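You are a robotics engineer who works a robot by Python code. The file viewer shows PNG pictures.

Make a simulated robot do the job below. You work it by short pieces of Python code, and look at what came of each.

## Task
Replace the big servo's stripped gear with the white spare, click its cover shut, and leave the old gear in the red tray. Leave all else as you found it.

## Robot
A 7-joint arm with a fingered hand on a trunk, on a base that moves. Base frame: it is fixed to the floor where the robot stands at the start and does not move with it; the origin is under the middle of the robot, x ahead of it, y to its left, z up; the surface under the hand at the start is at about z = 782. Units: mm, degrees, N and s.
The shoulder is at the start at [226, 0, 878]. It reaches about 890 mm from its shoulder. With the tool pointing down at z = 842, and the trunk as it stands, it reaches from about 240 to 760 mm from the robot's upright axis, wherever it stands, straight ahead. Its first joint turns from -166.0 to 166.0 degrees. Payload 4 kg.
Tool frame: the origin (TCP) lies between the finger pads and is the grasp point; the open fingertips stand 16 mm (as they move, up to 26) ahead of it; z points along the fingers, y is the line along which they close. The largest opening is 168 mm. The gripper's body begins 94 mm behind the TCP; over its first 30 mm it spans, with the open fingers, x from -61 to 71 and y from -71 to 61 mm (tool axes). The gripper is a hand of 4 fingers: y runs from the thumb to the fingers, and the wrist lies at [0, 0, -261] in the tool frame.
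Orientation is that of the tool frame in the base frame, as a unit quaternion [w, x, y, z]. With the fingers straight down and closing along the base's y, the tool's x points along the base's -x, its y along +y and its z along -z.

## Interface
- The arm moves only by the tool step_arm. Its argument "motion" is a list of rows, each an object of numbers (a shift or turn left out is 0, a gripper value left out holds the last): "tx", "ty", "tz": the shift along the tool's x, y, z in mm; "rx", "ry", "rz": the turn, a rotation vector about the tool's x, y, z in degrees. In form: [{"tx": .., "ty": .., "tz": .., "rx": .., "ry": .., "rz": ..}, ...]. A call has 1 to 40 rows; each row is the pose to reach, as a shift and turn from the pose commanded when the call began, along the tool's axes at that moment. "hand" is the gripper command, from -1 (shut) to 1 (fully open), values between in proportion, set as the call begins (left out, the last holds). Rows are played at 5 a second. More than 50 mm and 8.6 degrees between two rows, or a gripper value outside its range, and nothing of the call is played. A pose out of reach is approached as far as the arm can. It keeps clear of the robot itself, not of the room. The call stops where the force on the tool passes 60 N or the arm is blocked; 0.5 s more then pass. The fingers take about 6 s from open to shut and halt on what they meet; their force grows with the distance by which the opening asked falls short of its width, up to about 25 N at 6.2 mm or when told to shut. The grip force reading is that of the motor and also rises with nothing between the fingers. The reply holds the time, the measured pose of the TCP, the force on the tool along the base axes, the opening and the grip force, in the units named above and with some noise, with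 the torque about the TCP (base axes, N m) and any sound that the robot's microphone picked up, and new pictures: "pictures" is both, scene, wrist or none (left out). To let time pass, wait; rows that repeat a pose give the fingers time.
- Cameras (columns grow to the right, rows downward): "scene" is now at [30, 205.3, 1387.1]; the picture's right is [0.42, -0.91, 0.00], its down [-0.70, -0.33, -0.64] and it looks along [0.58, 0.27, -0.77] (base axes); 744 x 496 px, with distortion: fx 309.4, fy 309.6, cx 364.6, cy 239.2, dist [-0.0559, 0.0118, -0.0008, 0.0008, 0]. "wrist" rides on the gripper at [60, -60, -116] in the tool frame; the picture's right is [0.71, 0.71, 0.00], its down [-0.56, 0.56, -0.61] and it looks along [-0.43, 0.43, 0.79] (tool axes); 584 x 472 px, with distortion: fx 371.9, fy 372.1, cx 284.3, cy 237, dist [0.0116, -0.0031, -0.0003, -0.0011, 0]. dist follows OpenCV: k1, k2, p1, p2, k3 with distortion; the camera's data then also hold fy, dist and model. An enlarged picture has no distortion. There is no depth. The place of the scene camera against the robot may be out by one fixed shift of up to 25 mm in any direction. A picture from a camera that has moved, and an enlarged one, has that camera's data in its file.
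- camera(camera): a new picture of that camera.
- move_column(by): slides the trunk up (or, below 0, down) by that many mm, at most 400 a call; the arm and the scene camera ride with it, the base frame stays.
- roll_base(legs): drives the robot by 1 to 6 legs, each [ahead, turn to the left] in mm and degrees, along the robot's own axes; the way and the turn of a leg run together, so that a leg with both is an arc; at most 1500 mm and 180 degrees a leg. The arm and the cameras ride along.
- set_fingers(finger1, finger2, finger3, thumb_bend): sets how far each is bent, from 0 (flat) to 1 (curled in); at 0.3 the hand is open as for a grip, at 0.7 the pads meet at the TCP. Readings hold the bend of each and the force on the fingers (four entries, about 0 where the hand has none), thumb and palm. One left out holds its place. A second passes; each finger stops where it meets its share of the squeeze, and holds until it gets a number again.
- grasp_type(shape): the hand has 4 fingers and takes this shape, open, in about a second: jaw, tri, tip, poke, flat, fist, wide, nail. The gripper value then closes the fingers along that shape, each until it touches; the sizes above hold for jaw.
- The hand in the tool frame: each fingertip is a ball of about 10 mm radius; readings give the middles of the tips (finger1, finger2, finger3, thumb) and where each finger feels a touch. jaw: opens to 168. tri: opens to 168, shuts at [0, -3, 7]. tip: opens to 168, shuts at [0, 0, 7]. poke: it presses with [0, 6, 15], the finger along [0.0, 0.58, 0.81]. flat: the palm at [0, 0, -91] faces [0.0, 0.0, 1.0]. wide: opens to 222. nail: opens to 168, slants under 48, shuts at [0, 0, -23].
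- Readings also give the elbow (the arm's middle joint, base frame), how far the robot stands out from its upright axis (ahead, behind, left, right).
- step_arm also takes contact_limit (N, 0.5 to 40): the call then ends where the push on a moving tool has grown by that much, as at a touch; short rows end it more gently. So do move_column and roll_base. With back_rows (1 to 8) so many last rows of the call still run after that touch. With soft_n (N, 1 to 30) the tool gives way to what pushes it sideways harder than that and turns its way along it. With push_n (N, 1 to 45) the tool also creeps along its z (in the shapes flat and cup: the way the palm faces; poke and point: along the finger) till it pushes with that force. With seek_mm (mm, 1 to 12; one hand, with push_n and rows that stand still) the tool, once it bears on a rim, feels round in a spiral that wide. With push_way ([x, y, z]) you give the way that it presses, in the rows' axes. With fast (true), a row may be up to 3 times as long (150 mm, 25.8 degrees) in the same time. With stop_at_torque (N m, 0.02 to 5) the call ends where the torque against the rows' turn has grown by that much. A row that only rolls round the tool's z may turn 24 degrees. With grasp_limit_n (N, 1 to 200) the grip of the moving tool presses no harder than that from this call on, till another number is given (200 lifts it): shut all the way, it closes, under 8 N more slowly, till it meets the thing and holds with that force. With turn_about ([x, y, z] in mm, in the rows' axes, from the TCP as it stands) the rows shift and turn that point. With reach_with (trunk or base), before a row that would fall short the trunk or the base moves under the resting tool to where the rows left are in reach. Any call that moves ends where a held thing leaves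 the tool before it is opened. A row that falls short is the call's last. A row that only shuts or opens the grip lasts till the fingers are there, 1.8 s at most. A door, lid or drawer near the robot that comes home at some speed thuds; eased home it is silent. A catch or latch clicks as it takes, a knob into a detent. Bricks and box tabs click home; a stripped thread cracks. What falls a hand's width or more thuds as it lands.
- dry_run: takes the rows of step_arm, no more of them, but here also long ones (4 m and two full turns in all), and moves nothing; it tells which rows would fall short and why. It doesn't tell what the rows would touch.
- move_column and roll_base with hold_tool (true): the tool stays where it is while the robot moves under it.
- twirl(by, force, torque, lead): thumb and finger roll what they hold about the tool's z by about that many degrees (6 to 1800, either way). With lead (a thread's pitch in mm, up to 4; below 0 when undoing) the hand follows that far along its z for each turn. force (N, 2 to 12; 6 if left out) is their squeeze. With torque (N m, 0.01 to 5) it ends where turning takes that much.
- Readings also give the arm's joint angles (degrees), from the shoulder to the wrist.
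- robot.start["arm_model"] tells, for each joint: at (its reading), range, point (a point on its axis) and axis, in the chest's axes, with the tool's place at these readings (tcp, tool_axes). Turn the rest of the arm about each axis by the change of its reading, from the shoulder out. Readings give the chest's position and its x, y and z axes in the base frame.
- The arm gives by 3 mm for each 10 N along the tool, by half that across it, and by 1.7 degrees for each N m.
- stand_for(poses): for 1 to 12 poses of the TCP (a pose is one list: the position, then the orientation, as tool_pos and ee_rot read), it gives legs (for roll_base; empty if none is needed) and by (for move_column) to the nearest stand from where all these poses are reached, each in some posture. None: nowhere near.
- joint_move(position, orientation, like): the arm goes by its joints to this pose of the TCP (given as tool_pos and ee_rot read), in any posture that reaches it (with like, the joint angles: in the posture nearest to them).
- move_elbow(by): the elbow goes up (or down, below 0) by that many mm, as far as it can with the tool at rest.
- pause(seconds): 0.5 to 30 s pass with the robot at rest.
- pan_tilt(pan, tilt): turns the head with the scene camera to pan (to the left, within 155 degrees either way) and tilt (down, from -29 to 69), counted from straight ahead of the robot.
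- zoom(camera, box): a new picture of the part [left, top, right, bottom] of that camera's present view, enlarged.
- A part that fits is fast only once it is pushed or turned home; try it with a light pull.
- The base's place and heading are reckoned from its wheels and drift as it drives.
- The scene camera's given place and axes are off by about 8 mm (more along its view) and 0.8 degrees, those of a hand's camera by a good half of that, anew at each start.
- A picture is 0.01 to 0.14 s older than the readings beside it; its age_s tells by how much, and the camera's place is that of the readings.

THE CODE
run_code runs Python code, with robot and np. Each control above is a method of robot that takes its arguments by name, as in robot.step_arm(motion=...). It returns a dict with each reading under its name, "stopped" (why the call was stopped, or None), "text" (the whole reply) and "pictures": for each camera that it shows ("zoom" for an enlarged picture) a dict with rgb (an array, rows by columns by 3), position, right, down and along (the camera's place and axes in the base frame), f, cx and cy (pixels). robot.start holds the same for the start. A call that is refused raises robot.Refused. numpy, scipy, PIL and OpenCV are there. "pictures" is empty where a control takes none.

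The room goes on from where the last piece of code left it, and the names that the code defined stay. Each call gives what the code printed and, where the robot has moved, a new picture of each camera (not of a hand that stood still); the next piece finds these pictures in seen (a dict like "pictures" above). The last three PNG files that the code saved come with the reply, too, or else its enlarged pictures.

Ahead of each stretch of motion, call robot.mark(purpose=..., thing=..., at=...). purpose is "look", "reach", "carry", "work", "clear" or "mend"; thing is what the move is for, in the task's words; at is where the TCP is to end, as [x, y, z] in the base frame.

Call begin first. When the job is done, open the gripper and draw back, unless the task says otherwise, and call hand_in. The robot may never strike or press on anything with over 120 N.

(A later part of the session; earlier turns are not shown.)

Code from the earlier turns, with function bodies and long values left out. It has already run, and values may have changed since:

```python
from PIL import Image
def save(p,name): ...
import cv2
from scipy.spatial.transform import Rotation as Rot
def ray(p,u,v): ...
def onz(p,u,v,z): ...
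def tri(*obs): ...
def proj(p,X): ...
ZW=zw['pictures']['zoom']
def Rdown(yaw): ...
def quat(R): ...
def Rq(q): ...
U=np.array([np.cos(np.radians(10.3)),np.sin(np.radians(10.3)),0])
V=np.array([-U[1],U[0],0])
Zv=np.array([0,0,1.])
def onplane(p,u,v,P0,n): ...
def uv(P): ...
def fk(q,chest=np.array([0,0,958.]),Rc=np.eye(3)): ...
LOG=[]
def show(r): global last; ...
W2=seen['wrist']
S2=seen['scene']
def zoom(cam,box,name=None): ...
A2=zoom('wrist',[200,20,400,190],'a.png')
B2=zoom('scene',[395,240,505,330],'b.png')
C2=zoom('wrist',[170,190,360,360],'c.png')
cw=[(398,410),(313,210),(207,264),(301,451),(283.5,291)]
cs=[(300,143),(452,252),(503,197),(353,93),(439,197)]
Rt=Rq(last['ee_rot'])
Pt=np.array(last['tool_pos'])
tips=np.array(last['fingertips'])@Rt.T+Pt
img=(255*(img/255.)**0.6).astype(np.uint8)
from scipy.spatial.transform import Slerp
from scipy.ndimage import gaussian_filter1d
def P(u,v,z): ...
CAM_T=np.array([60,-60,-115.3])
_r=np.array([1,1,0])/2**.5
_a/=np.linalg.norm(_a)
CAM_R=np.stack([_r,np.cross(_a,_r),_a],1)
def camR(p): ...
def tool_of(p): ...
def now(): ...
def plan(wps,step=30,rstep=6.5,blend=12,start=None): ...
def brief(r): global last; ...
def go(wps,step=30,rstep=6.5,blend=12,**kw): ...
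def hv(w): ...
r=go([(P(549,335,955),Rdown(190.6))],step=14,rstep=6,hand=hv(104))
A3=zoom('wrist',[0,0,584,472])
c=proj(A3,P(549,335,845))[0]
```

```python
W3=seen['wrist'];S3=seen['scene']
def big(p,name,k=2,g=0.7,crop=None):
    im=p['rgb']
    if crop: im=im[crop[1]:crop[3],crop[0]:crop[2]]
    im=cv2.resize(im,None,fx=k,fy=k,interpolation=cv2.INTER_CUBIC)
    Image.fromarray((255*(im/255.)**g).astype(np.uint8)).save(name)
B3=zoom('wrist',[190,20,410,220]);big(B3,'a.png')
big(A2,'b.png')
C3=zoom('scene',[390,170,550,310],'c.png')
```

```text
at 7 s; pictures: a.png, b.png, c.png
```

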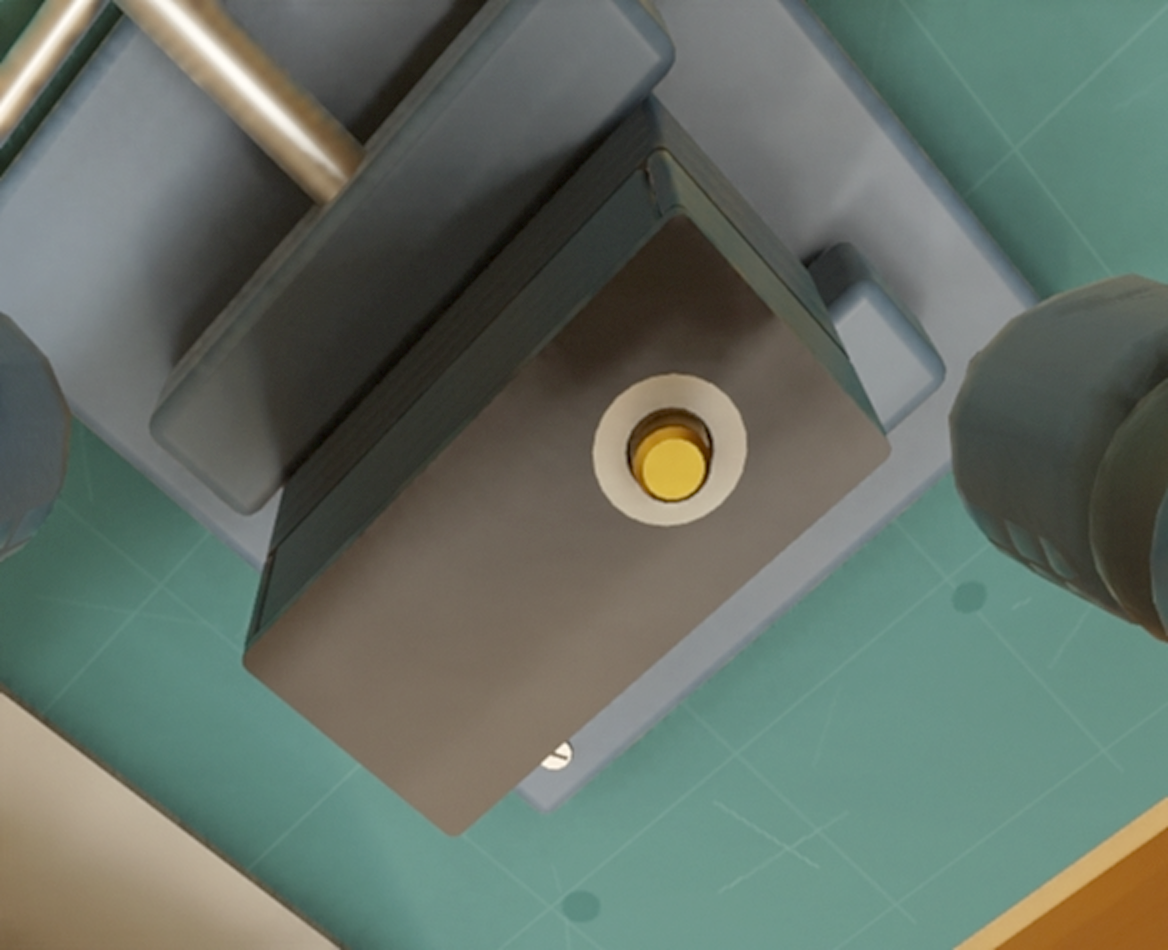

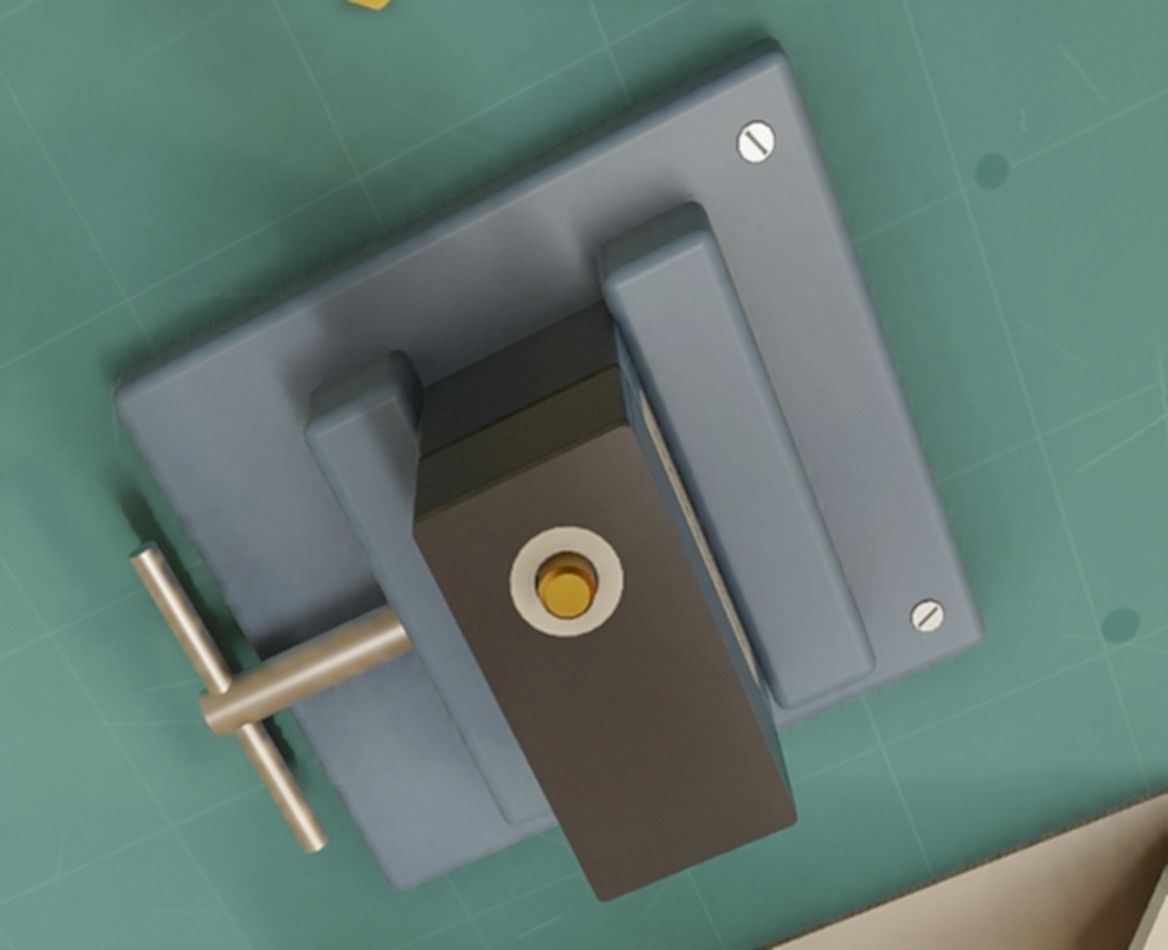

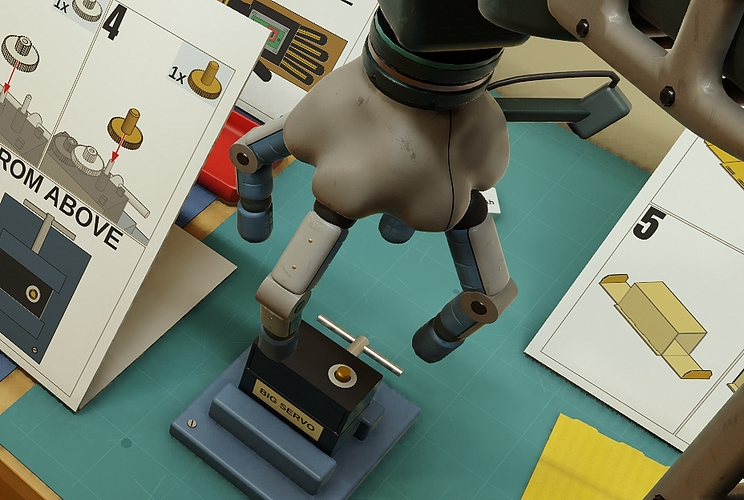

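```python
from scipy.optimize import least_squares
OBS=[]  # (cam, viewid, pic, name, u, v)
def add(cam,vid,p,pts,k=1):
    for n,(u,v) in pts.items(): OBS.append((cam,vid,p,n,(u+.5)/k-.5,(v+.5)/k-.5))
add('w',2,A2,dict(c_fl=(798,822),c_fr=(628,423),c_br=(413,529),c_bl=(602,904),c_ring=(567,581),t_s1=(991,171),t_s2=(1121,625),scrL=(927,615.5),scrR=(755.5,142),t_g1=(963,193),t_g2=(1107,657),t_g3=(1039,437),t_g4=(881,746),shaft=(567,595)),2)
add('w',3,B3,dict(c_fl=(454,840),c_fr=(894,451),c_br=(679,207),c_bl=(240,661),c_ring=(670,449.5),t_s1=(969,596),t_s2=(581,906),scrL=(555,753),t_g1=(952,582),t_g2=(549,906),t_g3=(739,752),shaft=(673,468)),2)
add('s',2,B2,dict(c_fl=(299,142),c_fr=(453,253),c_br=(504,197),c_bl=(353,92),c_ring=(439,196.5),t_s1=(270,445),t_s2=(101.5,302),scrL=(204.5,271.5),scrR=(382.5,411.5)))
add('w',2,W2,dict(t_card=(413,159.5)));add('w',3,W3,dict(t_card=(275.5,241.5)))
add('w',2,C2,dict(t_cardb=(312,66)));add('s',2,B2,dict(t_cardb=(276,29)))
CAL=dict(w=np.zeros(6),s=np.zeros(6))
def fix(p,cam='w',c=None,e=None):
    c=CAL[cam] if c is None else c
    R=camR(p);q=dict(p)
    q['position']=np.array(p['position'])+R@c[:3];R=R@Rot.from_rotvec(np.radians(c[3:])).as_matrix()
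    if e is not None:
        q['position']=q['position']+e[:3];R=Rot.from_rotvec(np.radians(e[3:])).as_matrix()@R
    q['right'],q['down'],q['along']=R.T
    return q
TZ=[782.5,1.5]
def bundle(verbose=True,extra=None):
    global PTS
    names=sorted({o[3] for o in OBS});views=sorted({(o[0],o[1]) for o in OBS})
    X0=[]
    for n in names:
        ob=[(o[2],o[4],o[5]) for o in OBS if o[3]==n]
        X0.append(onz(*ob[0],782 if n.startswith('t_') else 840))
    pre=[]
    for cam,vid,p,n,u,v in OBS:
        R=camR(p);o,d=ray(p,u,v);dc=R.T@d
        pre.append((cam=='s',views.index((cam,vid)),names.index(n),o,R,dc[:2]/dc[2],min(p['f'],1500)/0.7))
    iss,vi,ni,O,RR,XY,Wt=[np.array([a[k] for a in pre]) for k in range(7)]
    nv=len(views)
    def res(x):
        C=x[:12].reshape(2,6);E=x[14:14+6*nv].reshape(nv,6);X=x[14+6*nv:].reshape(-1,3)
        c=C[iss.astype(int)];e=E[vi]
        o=O+np.einsum('nij,nj->ni',RR,c[:,:3])+e[:,:3]
        R=Rot.from_rotvec(np.radians(e[:,3:])).as_matrix()@RR@Rot.from_rotvec(np.radians(c[:,3:])).as_matrix()
        d=np.einsum('nji,nj->ni',R,X[ni]-o)
        out=[((d[:,:2]/d[:,2:]-XY)*Wt[:,None]).ravel(),C[0]/[3,3,4,.35,.35,.35],C[1]/[15,15,18,.6,.6,.6],(E/[.25,.25,.25,.03,.03,.03]).ravel(),[(x[12]-TZ[0])/TZ[1]]]
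        out.append([(X[i,2]-x[12])/(1.0 if 'card' in n else .1) for i,n in enumerate(names) if n.startswith('t_')])
        out.append([(X[i,2]-x[13])/.3 for i,n in enumerate(names) if n.startswith('c_')])
        if extra: out.append(extra(C,dict(zip(names,X))))
        return np.concatenate(out)
    s=least_squares(res,np.r_[CAL['w'],CAL['s'],782,858,np.zeros(6*nv),np.ravel(X0)],loss='soft_l1',f_scale=2)
    sd=np.sqrt(np.diag(np.linalg.pinv(s.jac.T@s.jac)))
    CAL['w']=s.x[:6];CAL['s']=s.x[6:12];PTS=dict(zip(names,s.x[14+6*nv:].reshape(-1,3)))
    print('w',CAL['w'],'+-',sd[:6],'\ns',CAL['s'],'+-',sd[6:12],'\nz',s.x[12:14],sd[12:14],'rms',np.sqrt(np.mean(s.fun[:2*len(OBS)]**2)))
    for o,e in zip(OBS,s.fun[:2*len(OBS)].reshape(-1,2)):
        if np.abs(e).max()>2.5: print('  outlier',o[0],o[1],o[3],e)
    if verbose:
        for i,n in enumerate(names):
            if verbose is True or n in verbose: print(n,uv(PTS[n]),sd[14+6*nv+3*i:][:3])
bundle()
```

```text
w [ 2.85 -0.1  -6.44 -0.31 -0.17  0.03] +- [0.99 1.45 2.25 0.16 0.21 0.25] 
s [17.12 17.51  9.45 -0.12 -0.12 -0.51] +- [3.77 3.79 4.65 0.26 0.29 0.28] 
z [782.1 875.7] [1.45 1.58] rms 0.6369161732793341
c_bl [561.98 364.71 875.78] [0.66 0.73 1.58]
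c_br [562.68 291.52 875.61] [0.59 0.58 1.6 ]
c_fl [525.35 364.63 875.72] [0.61 0.65 1.58]
c_fr [525.88 291.17 875.71] [0.5  0.5  1.59]
c_ring [544.1  309.45 875.68] [0.52 0.52 1.59]
scrL [493.09 374.47 798.53] [0.7  0.64 1.54]
scrR [493.66 280.43 799.18] [0.59 0.58 1.71]
shaft [544.19 309.42 881.48] [0.52 0.53 1.69]
t_card [447.35 444.04 782.  ] [1.27 1.25 1.73]
t_cardb [637.13 442.45 782.38] [1.18 1.32 1.72]
t_g1 [461.86 307.88 782.13] [0.69 0.58 1.45]
t_g2 [461.9  405.96 782.09] [0.9  0.8  1.45]
t_g3 [461.93 356.28 782.1 ] [0.75 0.6  1.45]
t_g4 [510.75 405.44 782.1 ] [0.83 0.81 1.45]
t_s1 [456.75 306.85 782.09] [0.69 0.57 1.45]
t_s2 [457.41 400.97 782.08] [0.88 0.77 1.45]
at 7 s; pictures: none, as the robot has not moved
```

```python
TZ=[782,6]
add('w',2,A2,dict(seam_fr=(618,364),seam_br=(417,461)),2)
add('w',3,B3,dict(seam_br=(659,146),seam_bl=(267,556)),2)
add('s',2,B2,dict(seam_fr=(436,293)))
bundle()
```

```text
w [ 2.54 -1.43 -5.68 -0.34 -0.14  0.05] +- [0.98 2.15 2.93 0.16 0.21 0.25] 
s [16.63 19.06  9.55 -0.1  -0.13 -0.53] +- [3.77 4.01 4.53 0.26 0.29 0.28] 
z [779.56 873.21] [3.73 3.5 ] rms 0.6706551006784434
c_bl [562.19 365.   873.27] [0.66 0.72 3.51]
c_br [562.88 291.46 873.1 ] [0.58 0.58 3.5 ]
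c_fl [525.37 364.91 873.24] [0.62 0.64 3.5 ]
c_fr [525.91 291.1  873.25] [0.5  0.5  3.49]
c_ring [544.21 309.47 873.18] [0.52 0.52 3.5 ]
scrL [492.99 374.72 795.97] [0.7  0.64 3.72]
scrR [493.55 280.37 796.69] [0.59 0.59 3.75]
seam_bl [ 354.91  775.93 -186.47] [3.87 2.77 1.41]
seam_br [562.7  291.59 841.93] [0.56 0.59 3.64]
seam_fr [526.01 290.51 843.8 ] [0.53 0.59 3.66]
shaft [544.29 309.45 878.96] [0.52 0.53 3.52]
t_card [447.08 444.53 779.46] [1.28 1.24 3.85]
t_cardb [637.46 442.95 779.77] [1.18 1.31 3.85]
t_g1 [461.66 307.85 779.59] [0.69 0.59 3.73]
t_g2 [461.69 406.3  779.56] [0.91 0.79 3.73]
t_g3 [461.71 356.43 779.56] [0.76 0.6  3.73]
t_g4 [510.69 405.76 779.56] [0.83 0.81 3.73]
t_s1 [456.53 306.85 779.55] [0.7  0.57 3.73]
t_s2 [457.18 401.28 779.55] [0.89 0.77 3.73]
at 7 s; pictures: none, as the robot has not moved
```

```python
OBS[:]=[o for o in OBS if o[3]!='seam_bl']
robot.mark(purpose='reach',thing="big servo's cover",at=list(P(544.1,328.1,865)))
r=go([(P(544.1,328.1,915),Rdown(190.8)),(P(544.1,328.1,865),None)],step=16,blend=8)
W4=robot.camera(camera='wrist')['pictures']['wrist']
print(proj(fix(W4),[PTS[n] for n in ('c_fl','c_fr','c_br','c_bl','c_ring','shaft')]))
B4=zoom('wrist',[130,100,460,380]);big(B4,'a.png')
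C4=zoom('scene',[400,220,520,320],'c.png')
```

```text
t 8.7 stopped None | uvz cam [545.49 328.2  864.56] read [543.94 328.74 865.  ] yaw -169.05 z-axis [-0.01  0.43]
 F(uvz) [ 0.19 -0.64 -0.1 ] M [0.03, 0.02, -0.04] w 104.3 g 0.1 ff [0.1, 0.0, 0.0, 0.0, 0.0, 0.0] bend [0.45, 0.45, 0.45, 0.45]
 tips [[60.7, -0.8, 6.2], [-0.3, 60.7, 6.7], [-60.7, 0.2, 6.5], [0.1, -60.3, 7.3]] 
 q [-6.8, -24.2, 3.1, 130.7, -0.4, 45.8, -129.3] elbow [ 399.19  149.64 1298.7 ] chest z 1038.7
 > joints allow a turn about the tool's z of: [330.0, -50.0]
[[252.37 311.08]
 [389.44 216.87]
 [321.4  149.18]
 [185.02 268.3 ]
 [317.59 216.07]
 [318.55 225.5 ]]
at 9 s; pictures: scene, wrist, a.png, c.png
```

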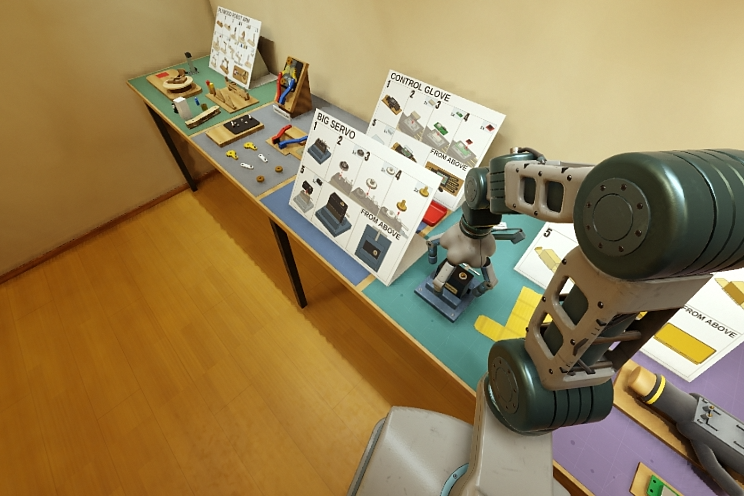

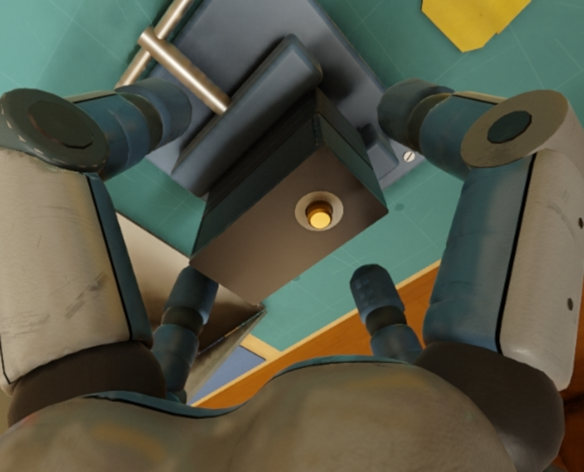

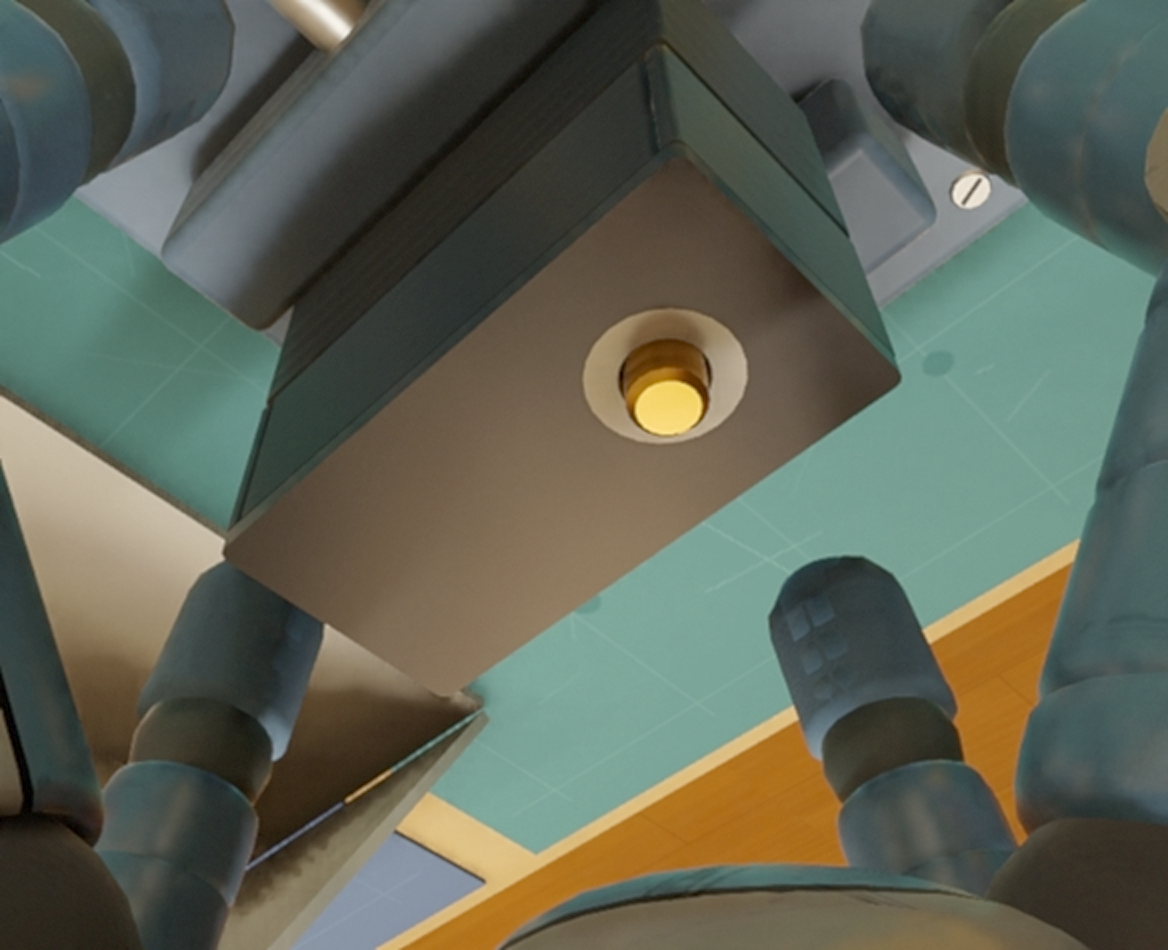

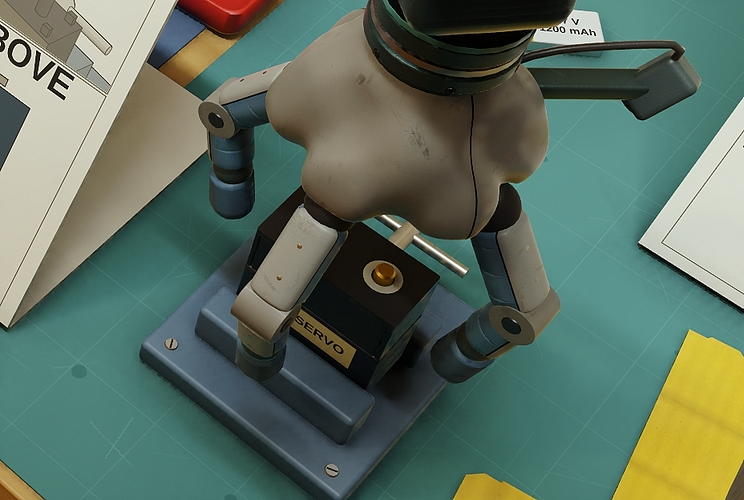

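```python
add('w',4,B4,dict(c_fl=(449,701),c_fr=(904,377),c_br=(680,150),c_bl=(219,554),c_ring=(665.5,375),t_s1=(938,363),scrR=(970,189.5),t_g3=(744,503),t_g4=(201,346) ,shaft=(668,408),seam_br=(660,41),t_card=(487,715)),2)
OBS[:]=[o for o in OBS if not(o[1]==4 and o[3]=='t_g4')]
add('w',4,B4,dict(t_g5=(201,346),t_g6=(1050,487)),2);add('w',3,B3,dict(t_g5=(162,585),t_g6=(1104,751)),2)
bundle()
```

```text
w [ 0.86 -1.63 -7.9  -0.32  0.03  0.16] +- [0.84 2.29 2.99 0.13 0.2  0.25] 
s [12.47 19.92  1.95 -0.07 -0.06 -0.54] +- [3.63 3.91 3.7  0.23 0.29 0.27] 
z [775.78 869.89] [3.76 3.68] rms 1.7677932497136297
  outlier w 2 c_fl [2.73 0.28]
  outlier w 3 t_g1 [-2.88 -0.38]
  outlier w 4 t_g3 [-12.2  -11.66]
c_bl [562.97 366.35 869.92] [0.63 0.57 3.68]
c_br [563.59 291.26 869.74] [0.52 0.56 3.68]
c_fl [525.2  366.08 870.12] [0.62 0.51 3.68]
c_fr [525.98 290.96 869.88] [0.49 0.46 3.68]
c_ring [544.58 309.67 869.81] [0.5  0.49 3.68]
scrL [492.34 375.85 791.96] [0.66 0.54 3.77]
scrR [493.09 280.21 791.86] [0.55 0.49 3.74]
seam_br [563.29 291.32 838.95] [0.5  0.56 3.74]
seam_fr [526.04 290.41 840.1 ] [0.53 0.56 3.8 ]
shaft [544.66 309.71 875.81] [0.5  0.5  3.69]
t_card [445.48 446.67 776.39] [1.17 0.96 3.86]
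t_cardb [638.6  444.7  776.06] [1.13 1.08 3.88]
t_g1 [460.56 307.75 775.81] [0.6  0.58 3.76]
t_g2 [460.57 407.77 775.77] [0.81 0.65 3.76]
t_g3 [460.26 357.06 775.81] [0.66 0.58 3.76]
t_g4 [510.18 407.17 775.78] [0.82 0.66 3.76]
t_g5 [560.26 408.2  775.78] [0.78 0.58 3.76]
t_g6 [411.42 307.4  775.77] [0.76 0.71 3.76]
t_s1 [455.34 306.79 775.75] [0.6  0.53 3.76]
t_s2 [455.94 402.65 775.75] [0.77 0.65 3.76]
at 9 s; pictures: none, as the robot has not moved
```

```python
OBS[:]=[o for o in OBS if not(o[1]==4 and o[3]=='t_g3')]
def still(n): return [dict(tx=0,ty=0,tz=0)]*n
r=brief(robot.step_arm(motion=still(12),hand=-1))
B5=zoom('wrist',[130,100,460,380]);big(B5,'a.png')
C5=zoom('scene',[400,220,520,320],'c.png')
```

```text
t 14.6 stopped None | uvz cam [545.48 328.5  865.27] read [545.87 328.69 864.5 ] yaw -169.00 z-axis [-0.09  0.36]
 F(uvz) [-1.54  1.6   0.4 ] M [0.01, 0.05, -0.04] w 45.9 g 25.0 ff [21.6, 22.1, 23.0, 0.0, 23.5, 0.1] bend [0.54, 0.63, 0.53, 0.62]
 tips [[44.0, -0.2, 6.3], [-0.5, 24.6, 6.1], [-44.1, -0.3, 6.3], [0.4, -24.8, 6.1]] 
 q [-6.7, -24.1, 3.3, 130.7, -0.5, 45.8, -129.4] elbow [ 398.1   148.11 1294.6 ] chest z 1038.7
 > mean force: [0.51, 0.37, -0.14]
 > touch: [[36.8, 0.4, 5.9], [-0.1, 19.0, 6.0], [-38.1, 0.0, 5.6], [0.1, -18.6, 5.7]]
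 > joints allow a turn about the tool's z of: [330.0, -50.0]
at 15 s; pictures: scene, wrist, a.png, c.png
```

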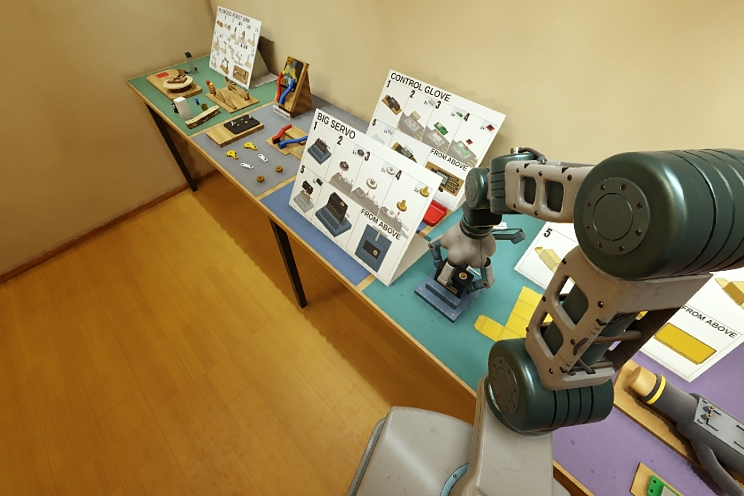

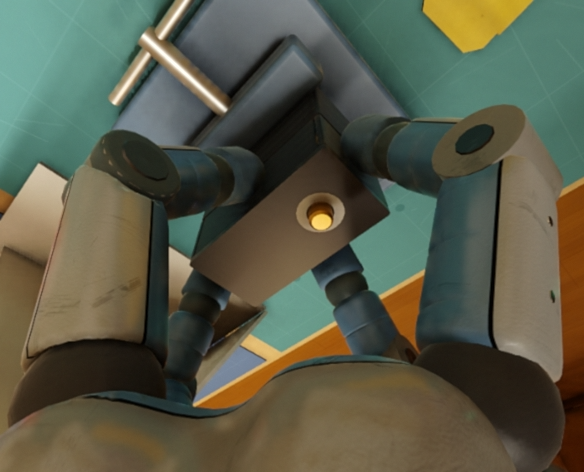

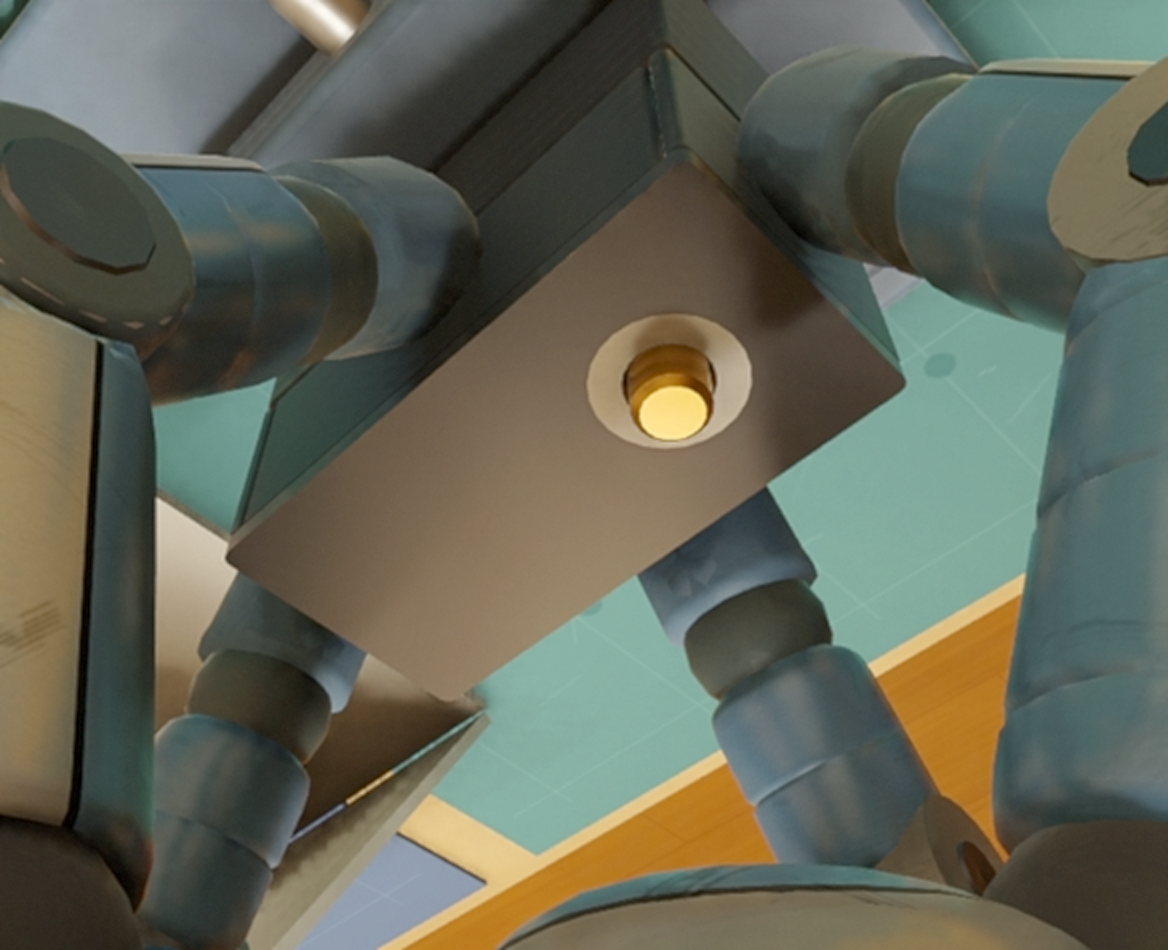

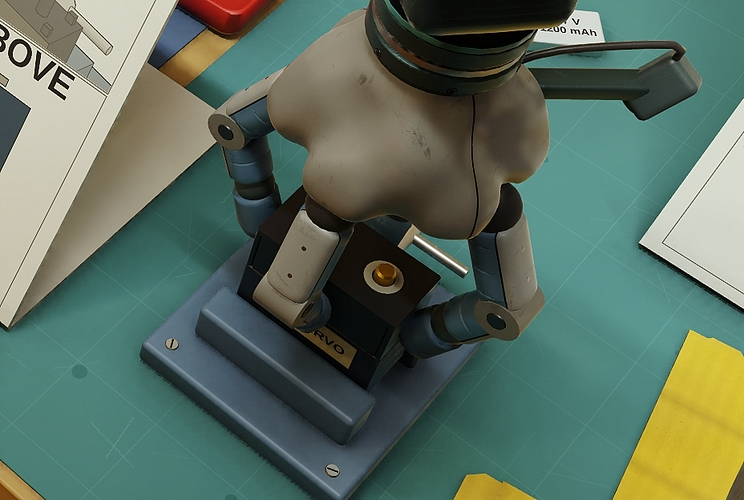

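```python
Pc0,Rc0=now();W5=robot.camera(camera='wrist')['pictures']['wrist']
robot.mark(purpose='work',thing="big servo's cover",at=list(Pc0+20*Zv))
r=go([(Pc0+20*Zv,None)],step=2.5)
B6=zoom('wrist',[130,60,460,380]);big(B6,'a.png')
C6=zoom('scene',[400,220,520,320],'c.png')
```

```text
t 17.1 stopped None | uvz cam [544.99 328.59 885.33] read [544.88 328.87 884.8 ] yaw -168.99 z-axis [0.07 0.39]
 F(uvz) [ 0.72 -0.54  0.5 ] M [-0.03, 0.0, 0.0] w 45.9 g 25.6 ff [22.8, 21.7, 23.1, 0.1, 23.8, 0.0] bend [0.54, 0.63, 0.53, 0.62]
 tips [[44.0, -0.2, 6.3], [-0.5, 24.6, 6.1], [-44.1, -0.3, 6.3], [0.4, -24.8, 6.1]] 
 q [-6.7, -24.3, 0.4, 129.1, -0.4, 50.2, -129.2] elbow [ 388.61  136.72 1302.3 ] chest z 1038.7
 > touch: [[37.1, 0.4, 6.1], [-0.1, 18.7, 6.3], [-37.6, 0.1, 6.1], [0.5, -18.2, 5.7]]
 > joints allow a turn about the tool's z of: [330.0, -50.0]
 > heard: pop
at 17 s; pictures: scene, wrist, a.png, c.png
```

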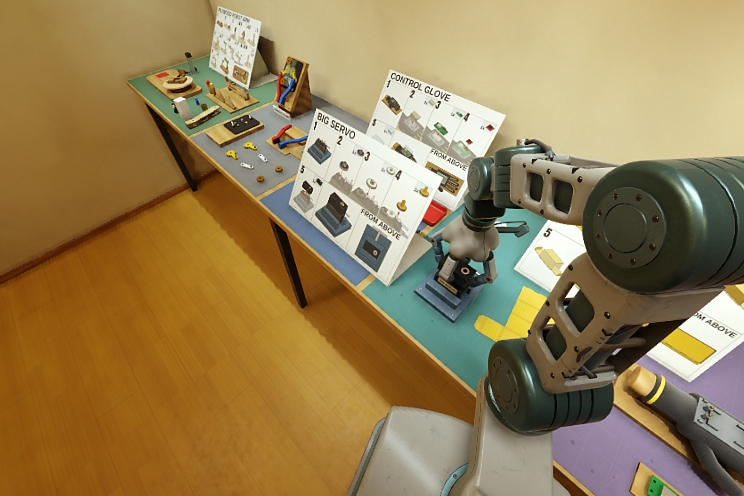

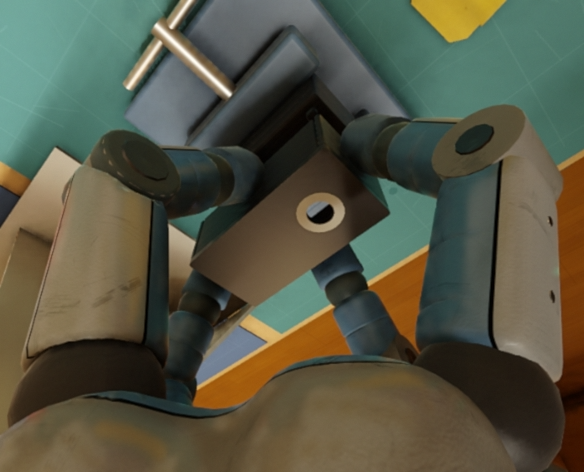

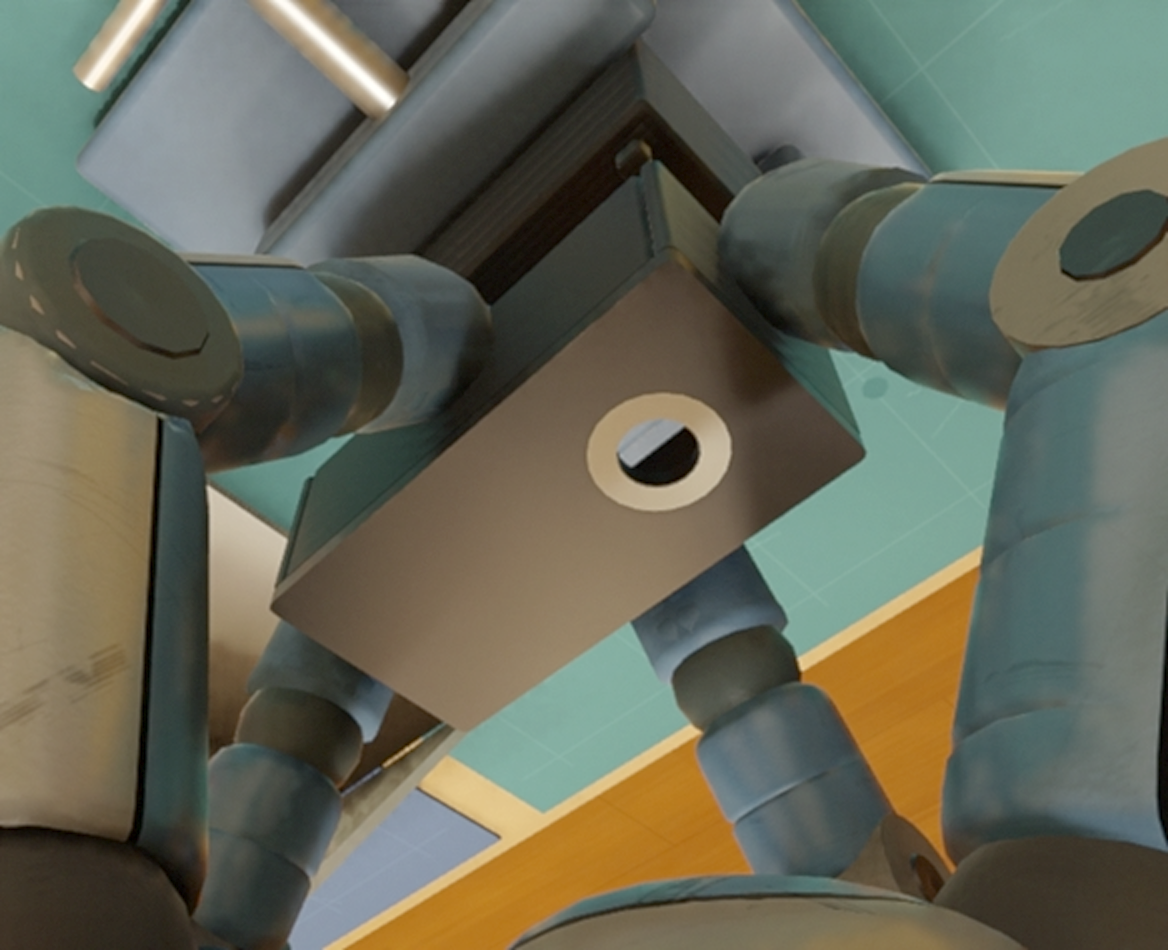

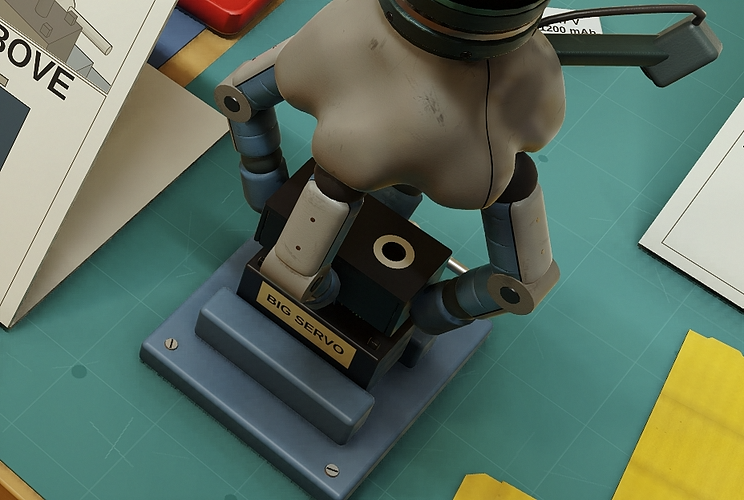

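```python
def extra(C,X):
    return [(np.linalg.norm(X[a]-X[b])-d)/.3 for a,b,d in [('t_g1','t_g2',100),('t_g2','t_g5',100)]]+list(((X['c_fl']+X['c_fr']+X['c_bl']+X['c_br'])/4-P(545.3,328.8,0))[:2]/.4)
bundle(False,extra)
tz=PTS['t_g1'][2]
fS2=fix(S2,'s');fW2=fix(W2)
yb=onz(fS2,514,269,tz);print('yellow card',uv(yb),uv(onplane(fS2,583,164,yb,V)))
print('battery',uv(onz(fS2,497,226,tz+6)))
print('net',[uv(onz(fS2,u,v,tz)) for u,v in [(523,286),(562,305),(504,325),(480,315),(474,326)]])
print('spindle',[uv(tri((fix(A2),*a),(fix(B2,'s'),*b))[0]) for a,b in [((106,357),(472,139)),((71,275),(532,193)),((158,423),(403,105))]])
print('plate corner',uv(onz(fix(A2),57,200,tz+15)),uv(onz(fix(A2),200,445,tz+15)))
cb=PTS['t_card'];print('card top',uv(onplane(fS2,442,177,cb,V)))
for z in (tz+18,tz+24): print('tray',[uv(onz(fix(C2),u,v,z)) for u,v in [(258,168),(134,234),(237,353),(357,307)]])
print('glove card',uv(onz(fix(C2),97,213,tz)))
```

```text
w [ 0.53 -1.92 -8.58 -0.42 -0.    0.22] +- [0.67 2.32 3.   0.11 0.18 0.24] 
s [12.84 19.79  0.73 -0.01 -0.09 -0.47] +- [3.58 3.87 3.54 0.22 0.28 0.25] 
z [775.9  870.17] [3.79 3.74] rms 0.7929734805219082
  outlier w 2 c_fl [2.62 0.41]
  outlier w 3 t_g1 [-3.42 -0.45]
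yellow card [730.44 243.2  775.93] [ 745.04  243.2  1109.76]
battery [829.8  355.08 781.93]
net [array([698.88, 200.26, 775.93]), array([718.44, 103.67, 775.93]), array([567.85, 180.64, 775.93]), array([549.51, 235.13, 775.93]), array([515.32, 229.73, 775.93])]
spindle [array([629.6 , 329.23, 805.37]), array([624.9 , 294.08, 804.3 ]), array([625.2 , 364.48, 803.01])]
plate corner [618.74 270.23 790.93] [617.34 387.2  790.93]
card top [ 596.67  447.16 1041.24]
tray [array([686.19, 478.64, 793.93]), array([767.9 , 491.09, 793.93]), array([765.34, 599.98, 793.93]), array([684.3 , 594.05, 793.93])]
tray [array([683.43, 474.31, 799.93]), array([763.93, 486.58, 799.93]), array([761.4 , 593.85, 799.93]), array([681.58, 588.01, 799.93])]
glove card [789.57 482.41 775.93]
at 17 s; pictures: none, as the robot has not moved
```

```python
Pcov=P(716,350,802)
robot.mark(purpose='carry',thing="big servo's cover",at=list(Pcov))
wps=[(P(545,328.6,925),Rdown(191),14),(P(716,350,925),None,32),(P(716,350,810),None,26)]
rows,_=plan(wps,step=26,blend=14)
print(robot.dry_run(motion=rows)['text'])
print([tuple(uv(p).round()) for p,R in _][:8])
r=brief(robot.step_arm(motion=rows))
if r['stopped'] is None:
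    p,R=now()
    r=go([(P(716,350,797),Rdown(191))],step=1.5,contact_limit=3)
C7=zoom('scene',[420,240,500,310],'c.png')
```

```text
every row is in reach
fingertips at the last pose, as now bent (base frame): [[650.0, 429.0, 803.0], [617.0, 468.0, 803.0], [633.0, 516.0, 803.0], [666.0, 477.0, 803.0]]
[(np.float64(545.0), np.float64(329.0), np.float64(890.0)), (np.float64(545.0), np.float64(329.0), np.float64(900.0)), (np.float64(545.0), np.float64(329.0), np.float64(913.0)), (np.float64(554.0), np.float64(330.0), np.float64(923.0)), (np.float64(580.0), np.float64(333.0), np.float64(925.0)), (np.float64(610.0), np.float64(337.0), np.float64(925.0)), (np.float64(641.0), np.float64(341.0), np.float64(925.0)), (np.float64(671.0), np.float64(344.0), np.float64(925.0))]
t 20.7 stopped None | uvz cam [716.51 348.02 810.46] read [716.5  349.83 810.  ] yaw -168.83 z-axis [-0.02 -0.15]
 F(uvz) [ 0.42 -0.48 -0.7 ] M [0.0, 0.0, -0.01] w 45.9 g 25.0 ff [24.0, 21.8, 24.4, 0.1, 23.2, 0.0] bend [0.54, 0.63, 0.54, 0.62]
 tips [[44.0, -0.2, 6.3], [-0.5, 24.6, 6.1], [-44.1, -0.3, 6.3], [0.4, -24.8, 6.1]] 
 q [-0.5, -16.6, 36.4, 93.5, 0.0, 50.0, -143.5] elbow [ 527.23  203.2  1226.7 ] chest z 1038.7
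 > touch: [[36.7, 0.5, 4.9], [0.5, 18.7, 5.7], [-38.0, -0.2, 6.1], [-0.7, -18.6, 6.1]]
 > joints allow a turn about the tool's z of: [330.0, -30.0]
t 23.5 stopped stopped in row 11: the force on the tool changed by as much as was asked; the commanded pose now lies on the row's line, as far along as the tool got | uvz cam [715.48 350.89 799.53] read [715.28 352.08 801.  ] yaw -168.90 z-axis [0.04 0.07]
 F(uvz) [0.48 0.42 1.4 ] M [0.04, 0.02, 0.03] w 46.0 g 25.4 ff [24.2, 22.6, 25.1, 0.0, 23.4, 0.0] bend [0.54, 0.63, 0.54, 0.62]
 tips [[44.0, -0.2, 6.3], [-0.5, 24.6, 6.1], [-44.1, -0.3, 6.3], [0.4, -24.8, 6.1]] 
 q [-0.6, -16.7, 37.9, 93.4, -0.1, 48.6, -143.3] elbow [ 528.49  206.23 1221.4 ] chest z 1038.7
 > touch: [[38.2, 0.0, 6.3], [0.4, 19.8, 5.9], [-38.3, 0.0, 6.2], [-0.4, -19.0, 6.2]]
 > joints allow a turn about the tool's z of: [330.0, -30.0]
 > stopped in row 11: the force on the tool changed by as much as was asked; the commanded pose now lies on the row's line, as far along as the tool got
at 23 s; pictures: scene, wrist, c.png
```

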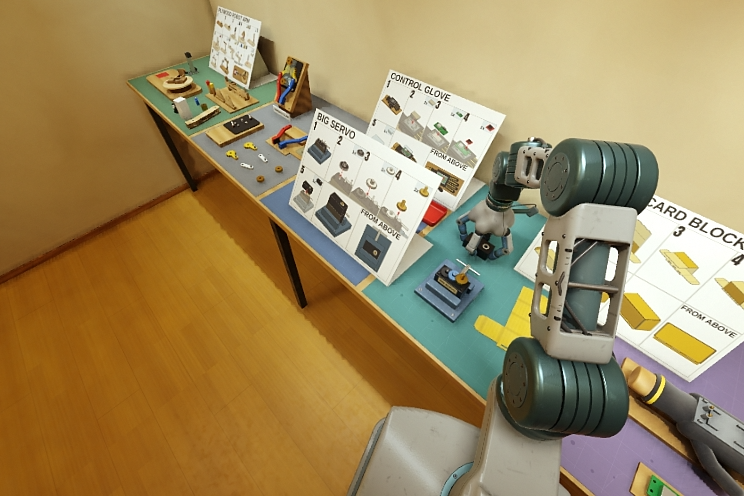

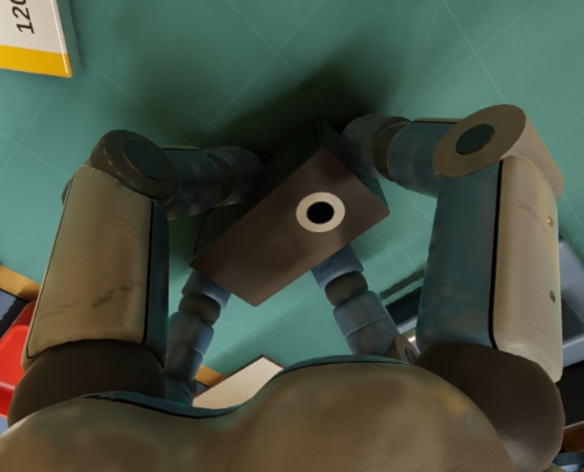

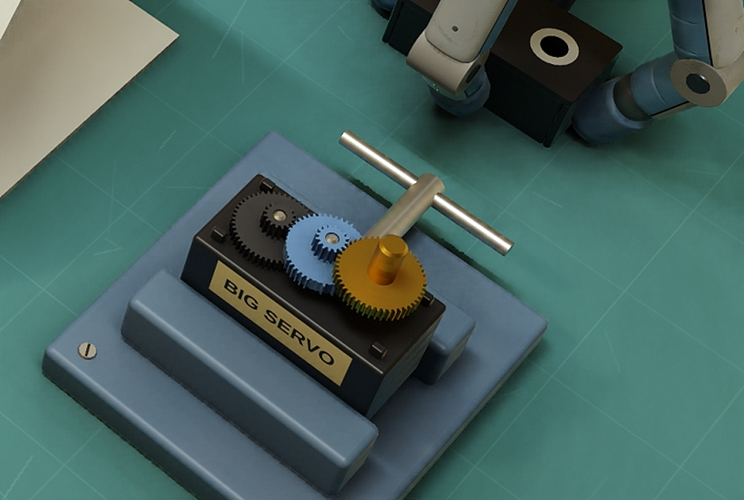

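```python
W7=robot.camera(camera='wrist')['pictures']['wrist'];B7=zoom('wrist',[130,100,460,380])
big(C7,'a.png',k=4,crop=[190,150,470,390])
fC7=fix(C7,'s')
deck=PTS['seam_br'][2]
print('deck',deck,'table',tz,uv(PTS['shaft']),uv(PTS['c_ring']))
print(proj(fC7,[PTS['shaft'],PTS['seam_fr'],PTS['seam_br']]))
big(ZW,'b.png',k=4,g=1,crop=[170,110,420,360])
```

```text
deck 839.1781274106723 table 775.9272587311942 [545.16 309.76 876.04] [545.09 309.71 870.07]
[[396.02 243.75]
 [385.61 375.94]
 [447.5  306.17]]
at 23 s; pictures: a.png, b.png
```

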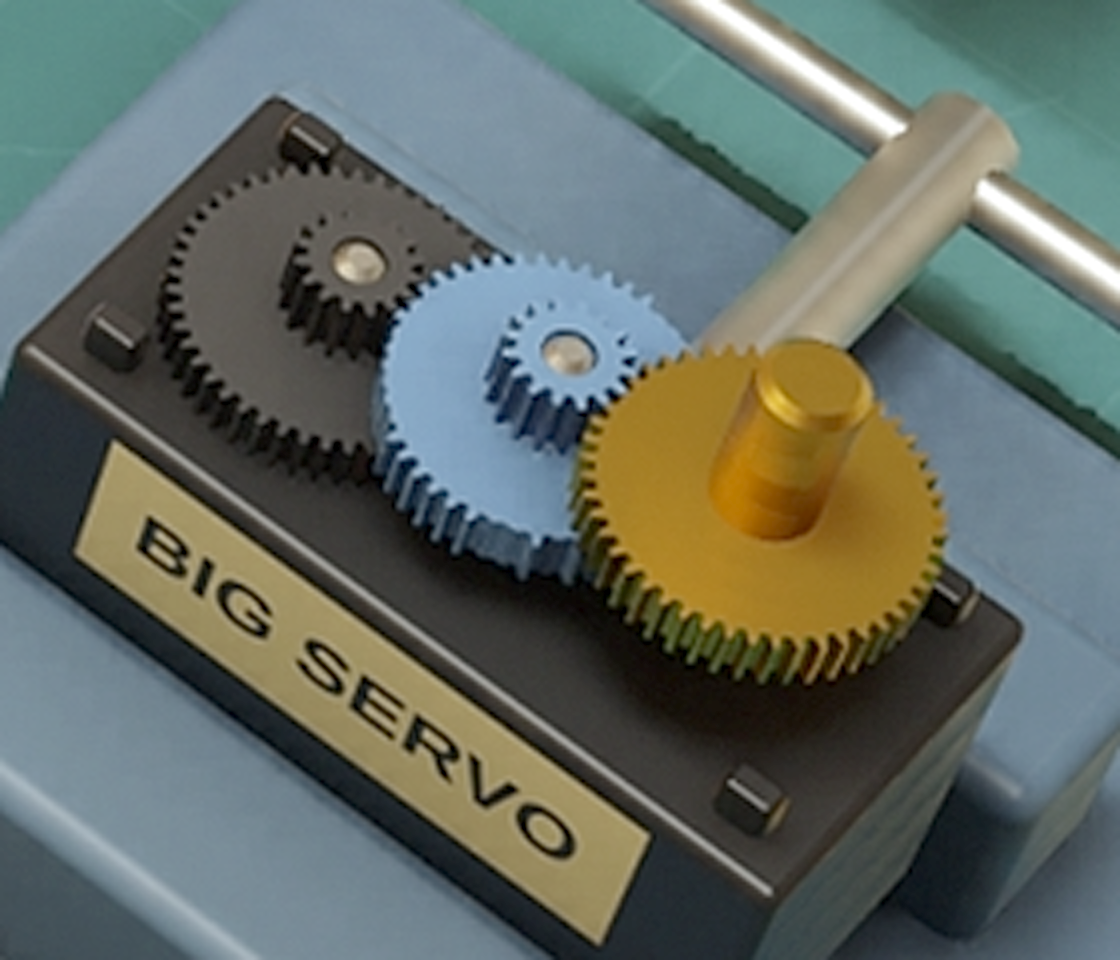

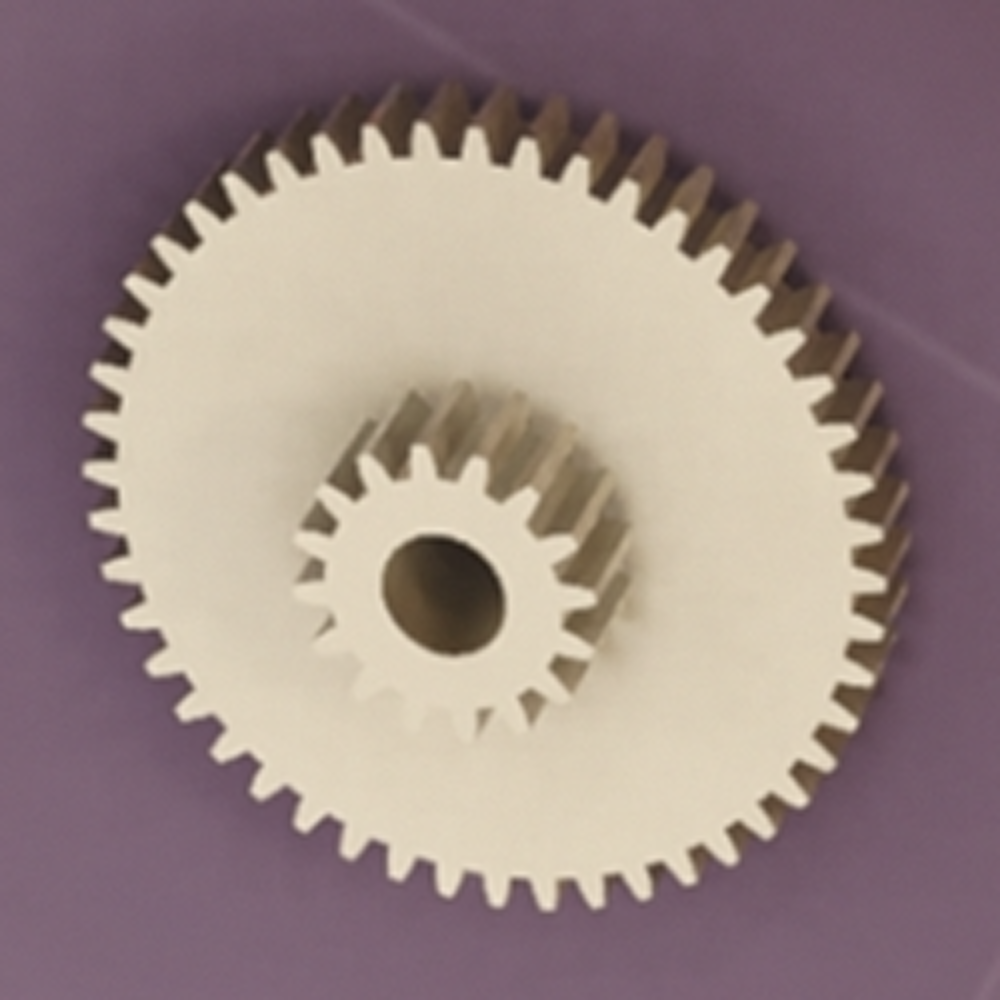

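```python
def circ3(c,r,n=np.array([0,0,1.]),k=60):
    a=np.cross(n,[1,0.3,0]);a/=np.linalg.norm(a);b=np.cross(n,a)
    return np.array([c+r*(np.cos(t)*a+np.sin(t)*b) for t in np.linspace(0,2*np.pi,k)])
def overlay(p,curves,name,k=2,g=0.7):
    im=cv2.resize(p['rgb'],None,fx=k,fy=k,interpolation=cv2.INTER_CUBIC);im=np.ascontiguousarray((255*(im/255.)**g).astype(np.uint8))
    for c,col in curves:
        q=((proj(p,c)+.5)*k-.5)
        if len(q)==1: cv2.drawMarker(im,tuple(int(round(x)) for x in q[0]),col,cv2.MARKER_CROSS,10,1)
        else: cv2.polylines(im,[np.int32(np.round(q*16))],False,col,1,cv2.LINE_AA,4)
    Image.fromarray(im).save(name)
def balls(p,tips,dz,col,rad=9.3):
    t0,R=tool_of(p);f=fix(p);out=[]
    for t in tips:
        c=t0+R@np.array(t)-dz*Zv;n=c-f['position'];n/=np.linalg.norm(n);out.append((circ3(c,rad,n),col))
    return out
t0=robot.start['fingertips'];t1=LOG[2]['fingertips']
overlay(fix(W2),balls(W2,t0,0,(255,0,0))+balls(W2,t0,6,(255,255,0)),'a.png')
overlay(fix(W3),balls(W3,t1,0,(255,0,0))+balls(W3,t1,6,(255,255,0)),'b.png')
def onaxis(p,u,v,X):
    o,d=ray(p,u,v);t=((X-o)[:2]@d[:2])/(d[:2]@d[:2]);return o+t*d
def bp(u,v): return 190+u/4+3,150+v/4-1.3
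for n,px,v in [('shaft',(812,380),309.8),('brass top',(764,500),309.8),('blue pinion',(570,354),329),('blue wheel',(551,397),329),('dark pinion',(357,262),348.2),('dark wheel',(342,305),348.2)]:
    print(n,uv(onaxis(fC7,*bp(*px),P(545.1,v,0)))-[0,0,deck])
```

```text
shaft [545.11 309.76  36.95]
brass top [545.23 309.3   19.84]
blue pinion [545.35 328.2   20.33]
blue wheel [545.33 328.27  13.92]
dark pinion [545.38 347.41  13.17]
dark wheel [545.41 347.32   6.84]
at 23 s; pictures: a.png, b.png
```

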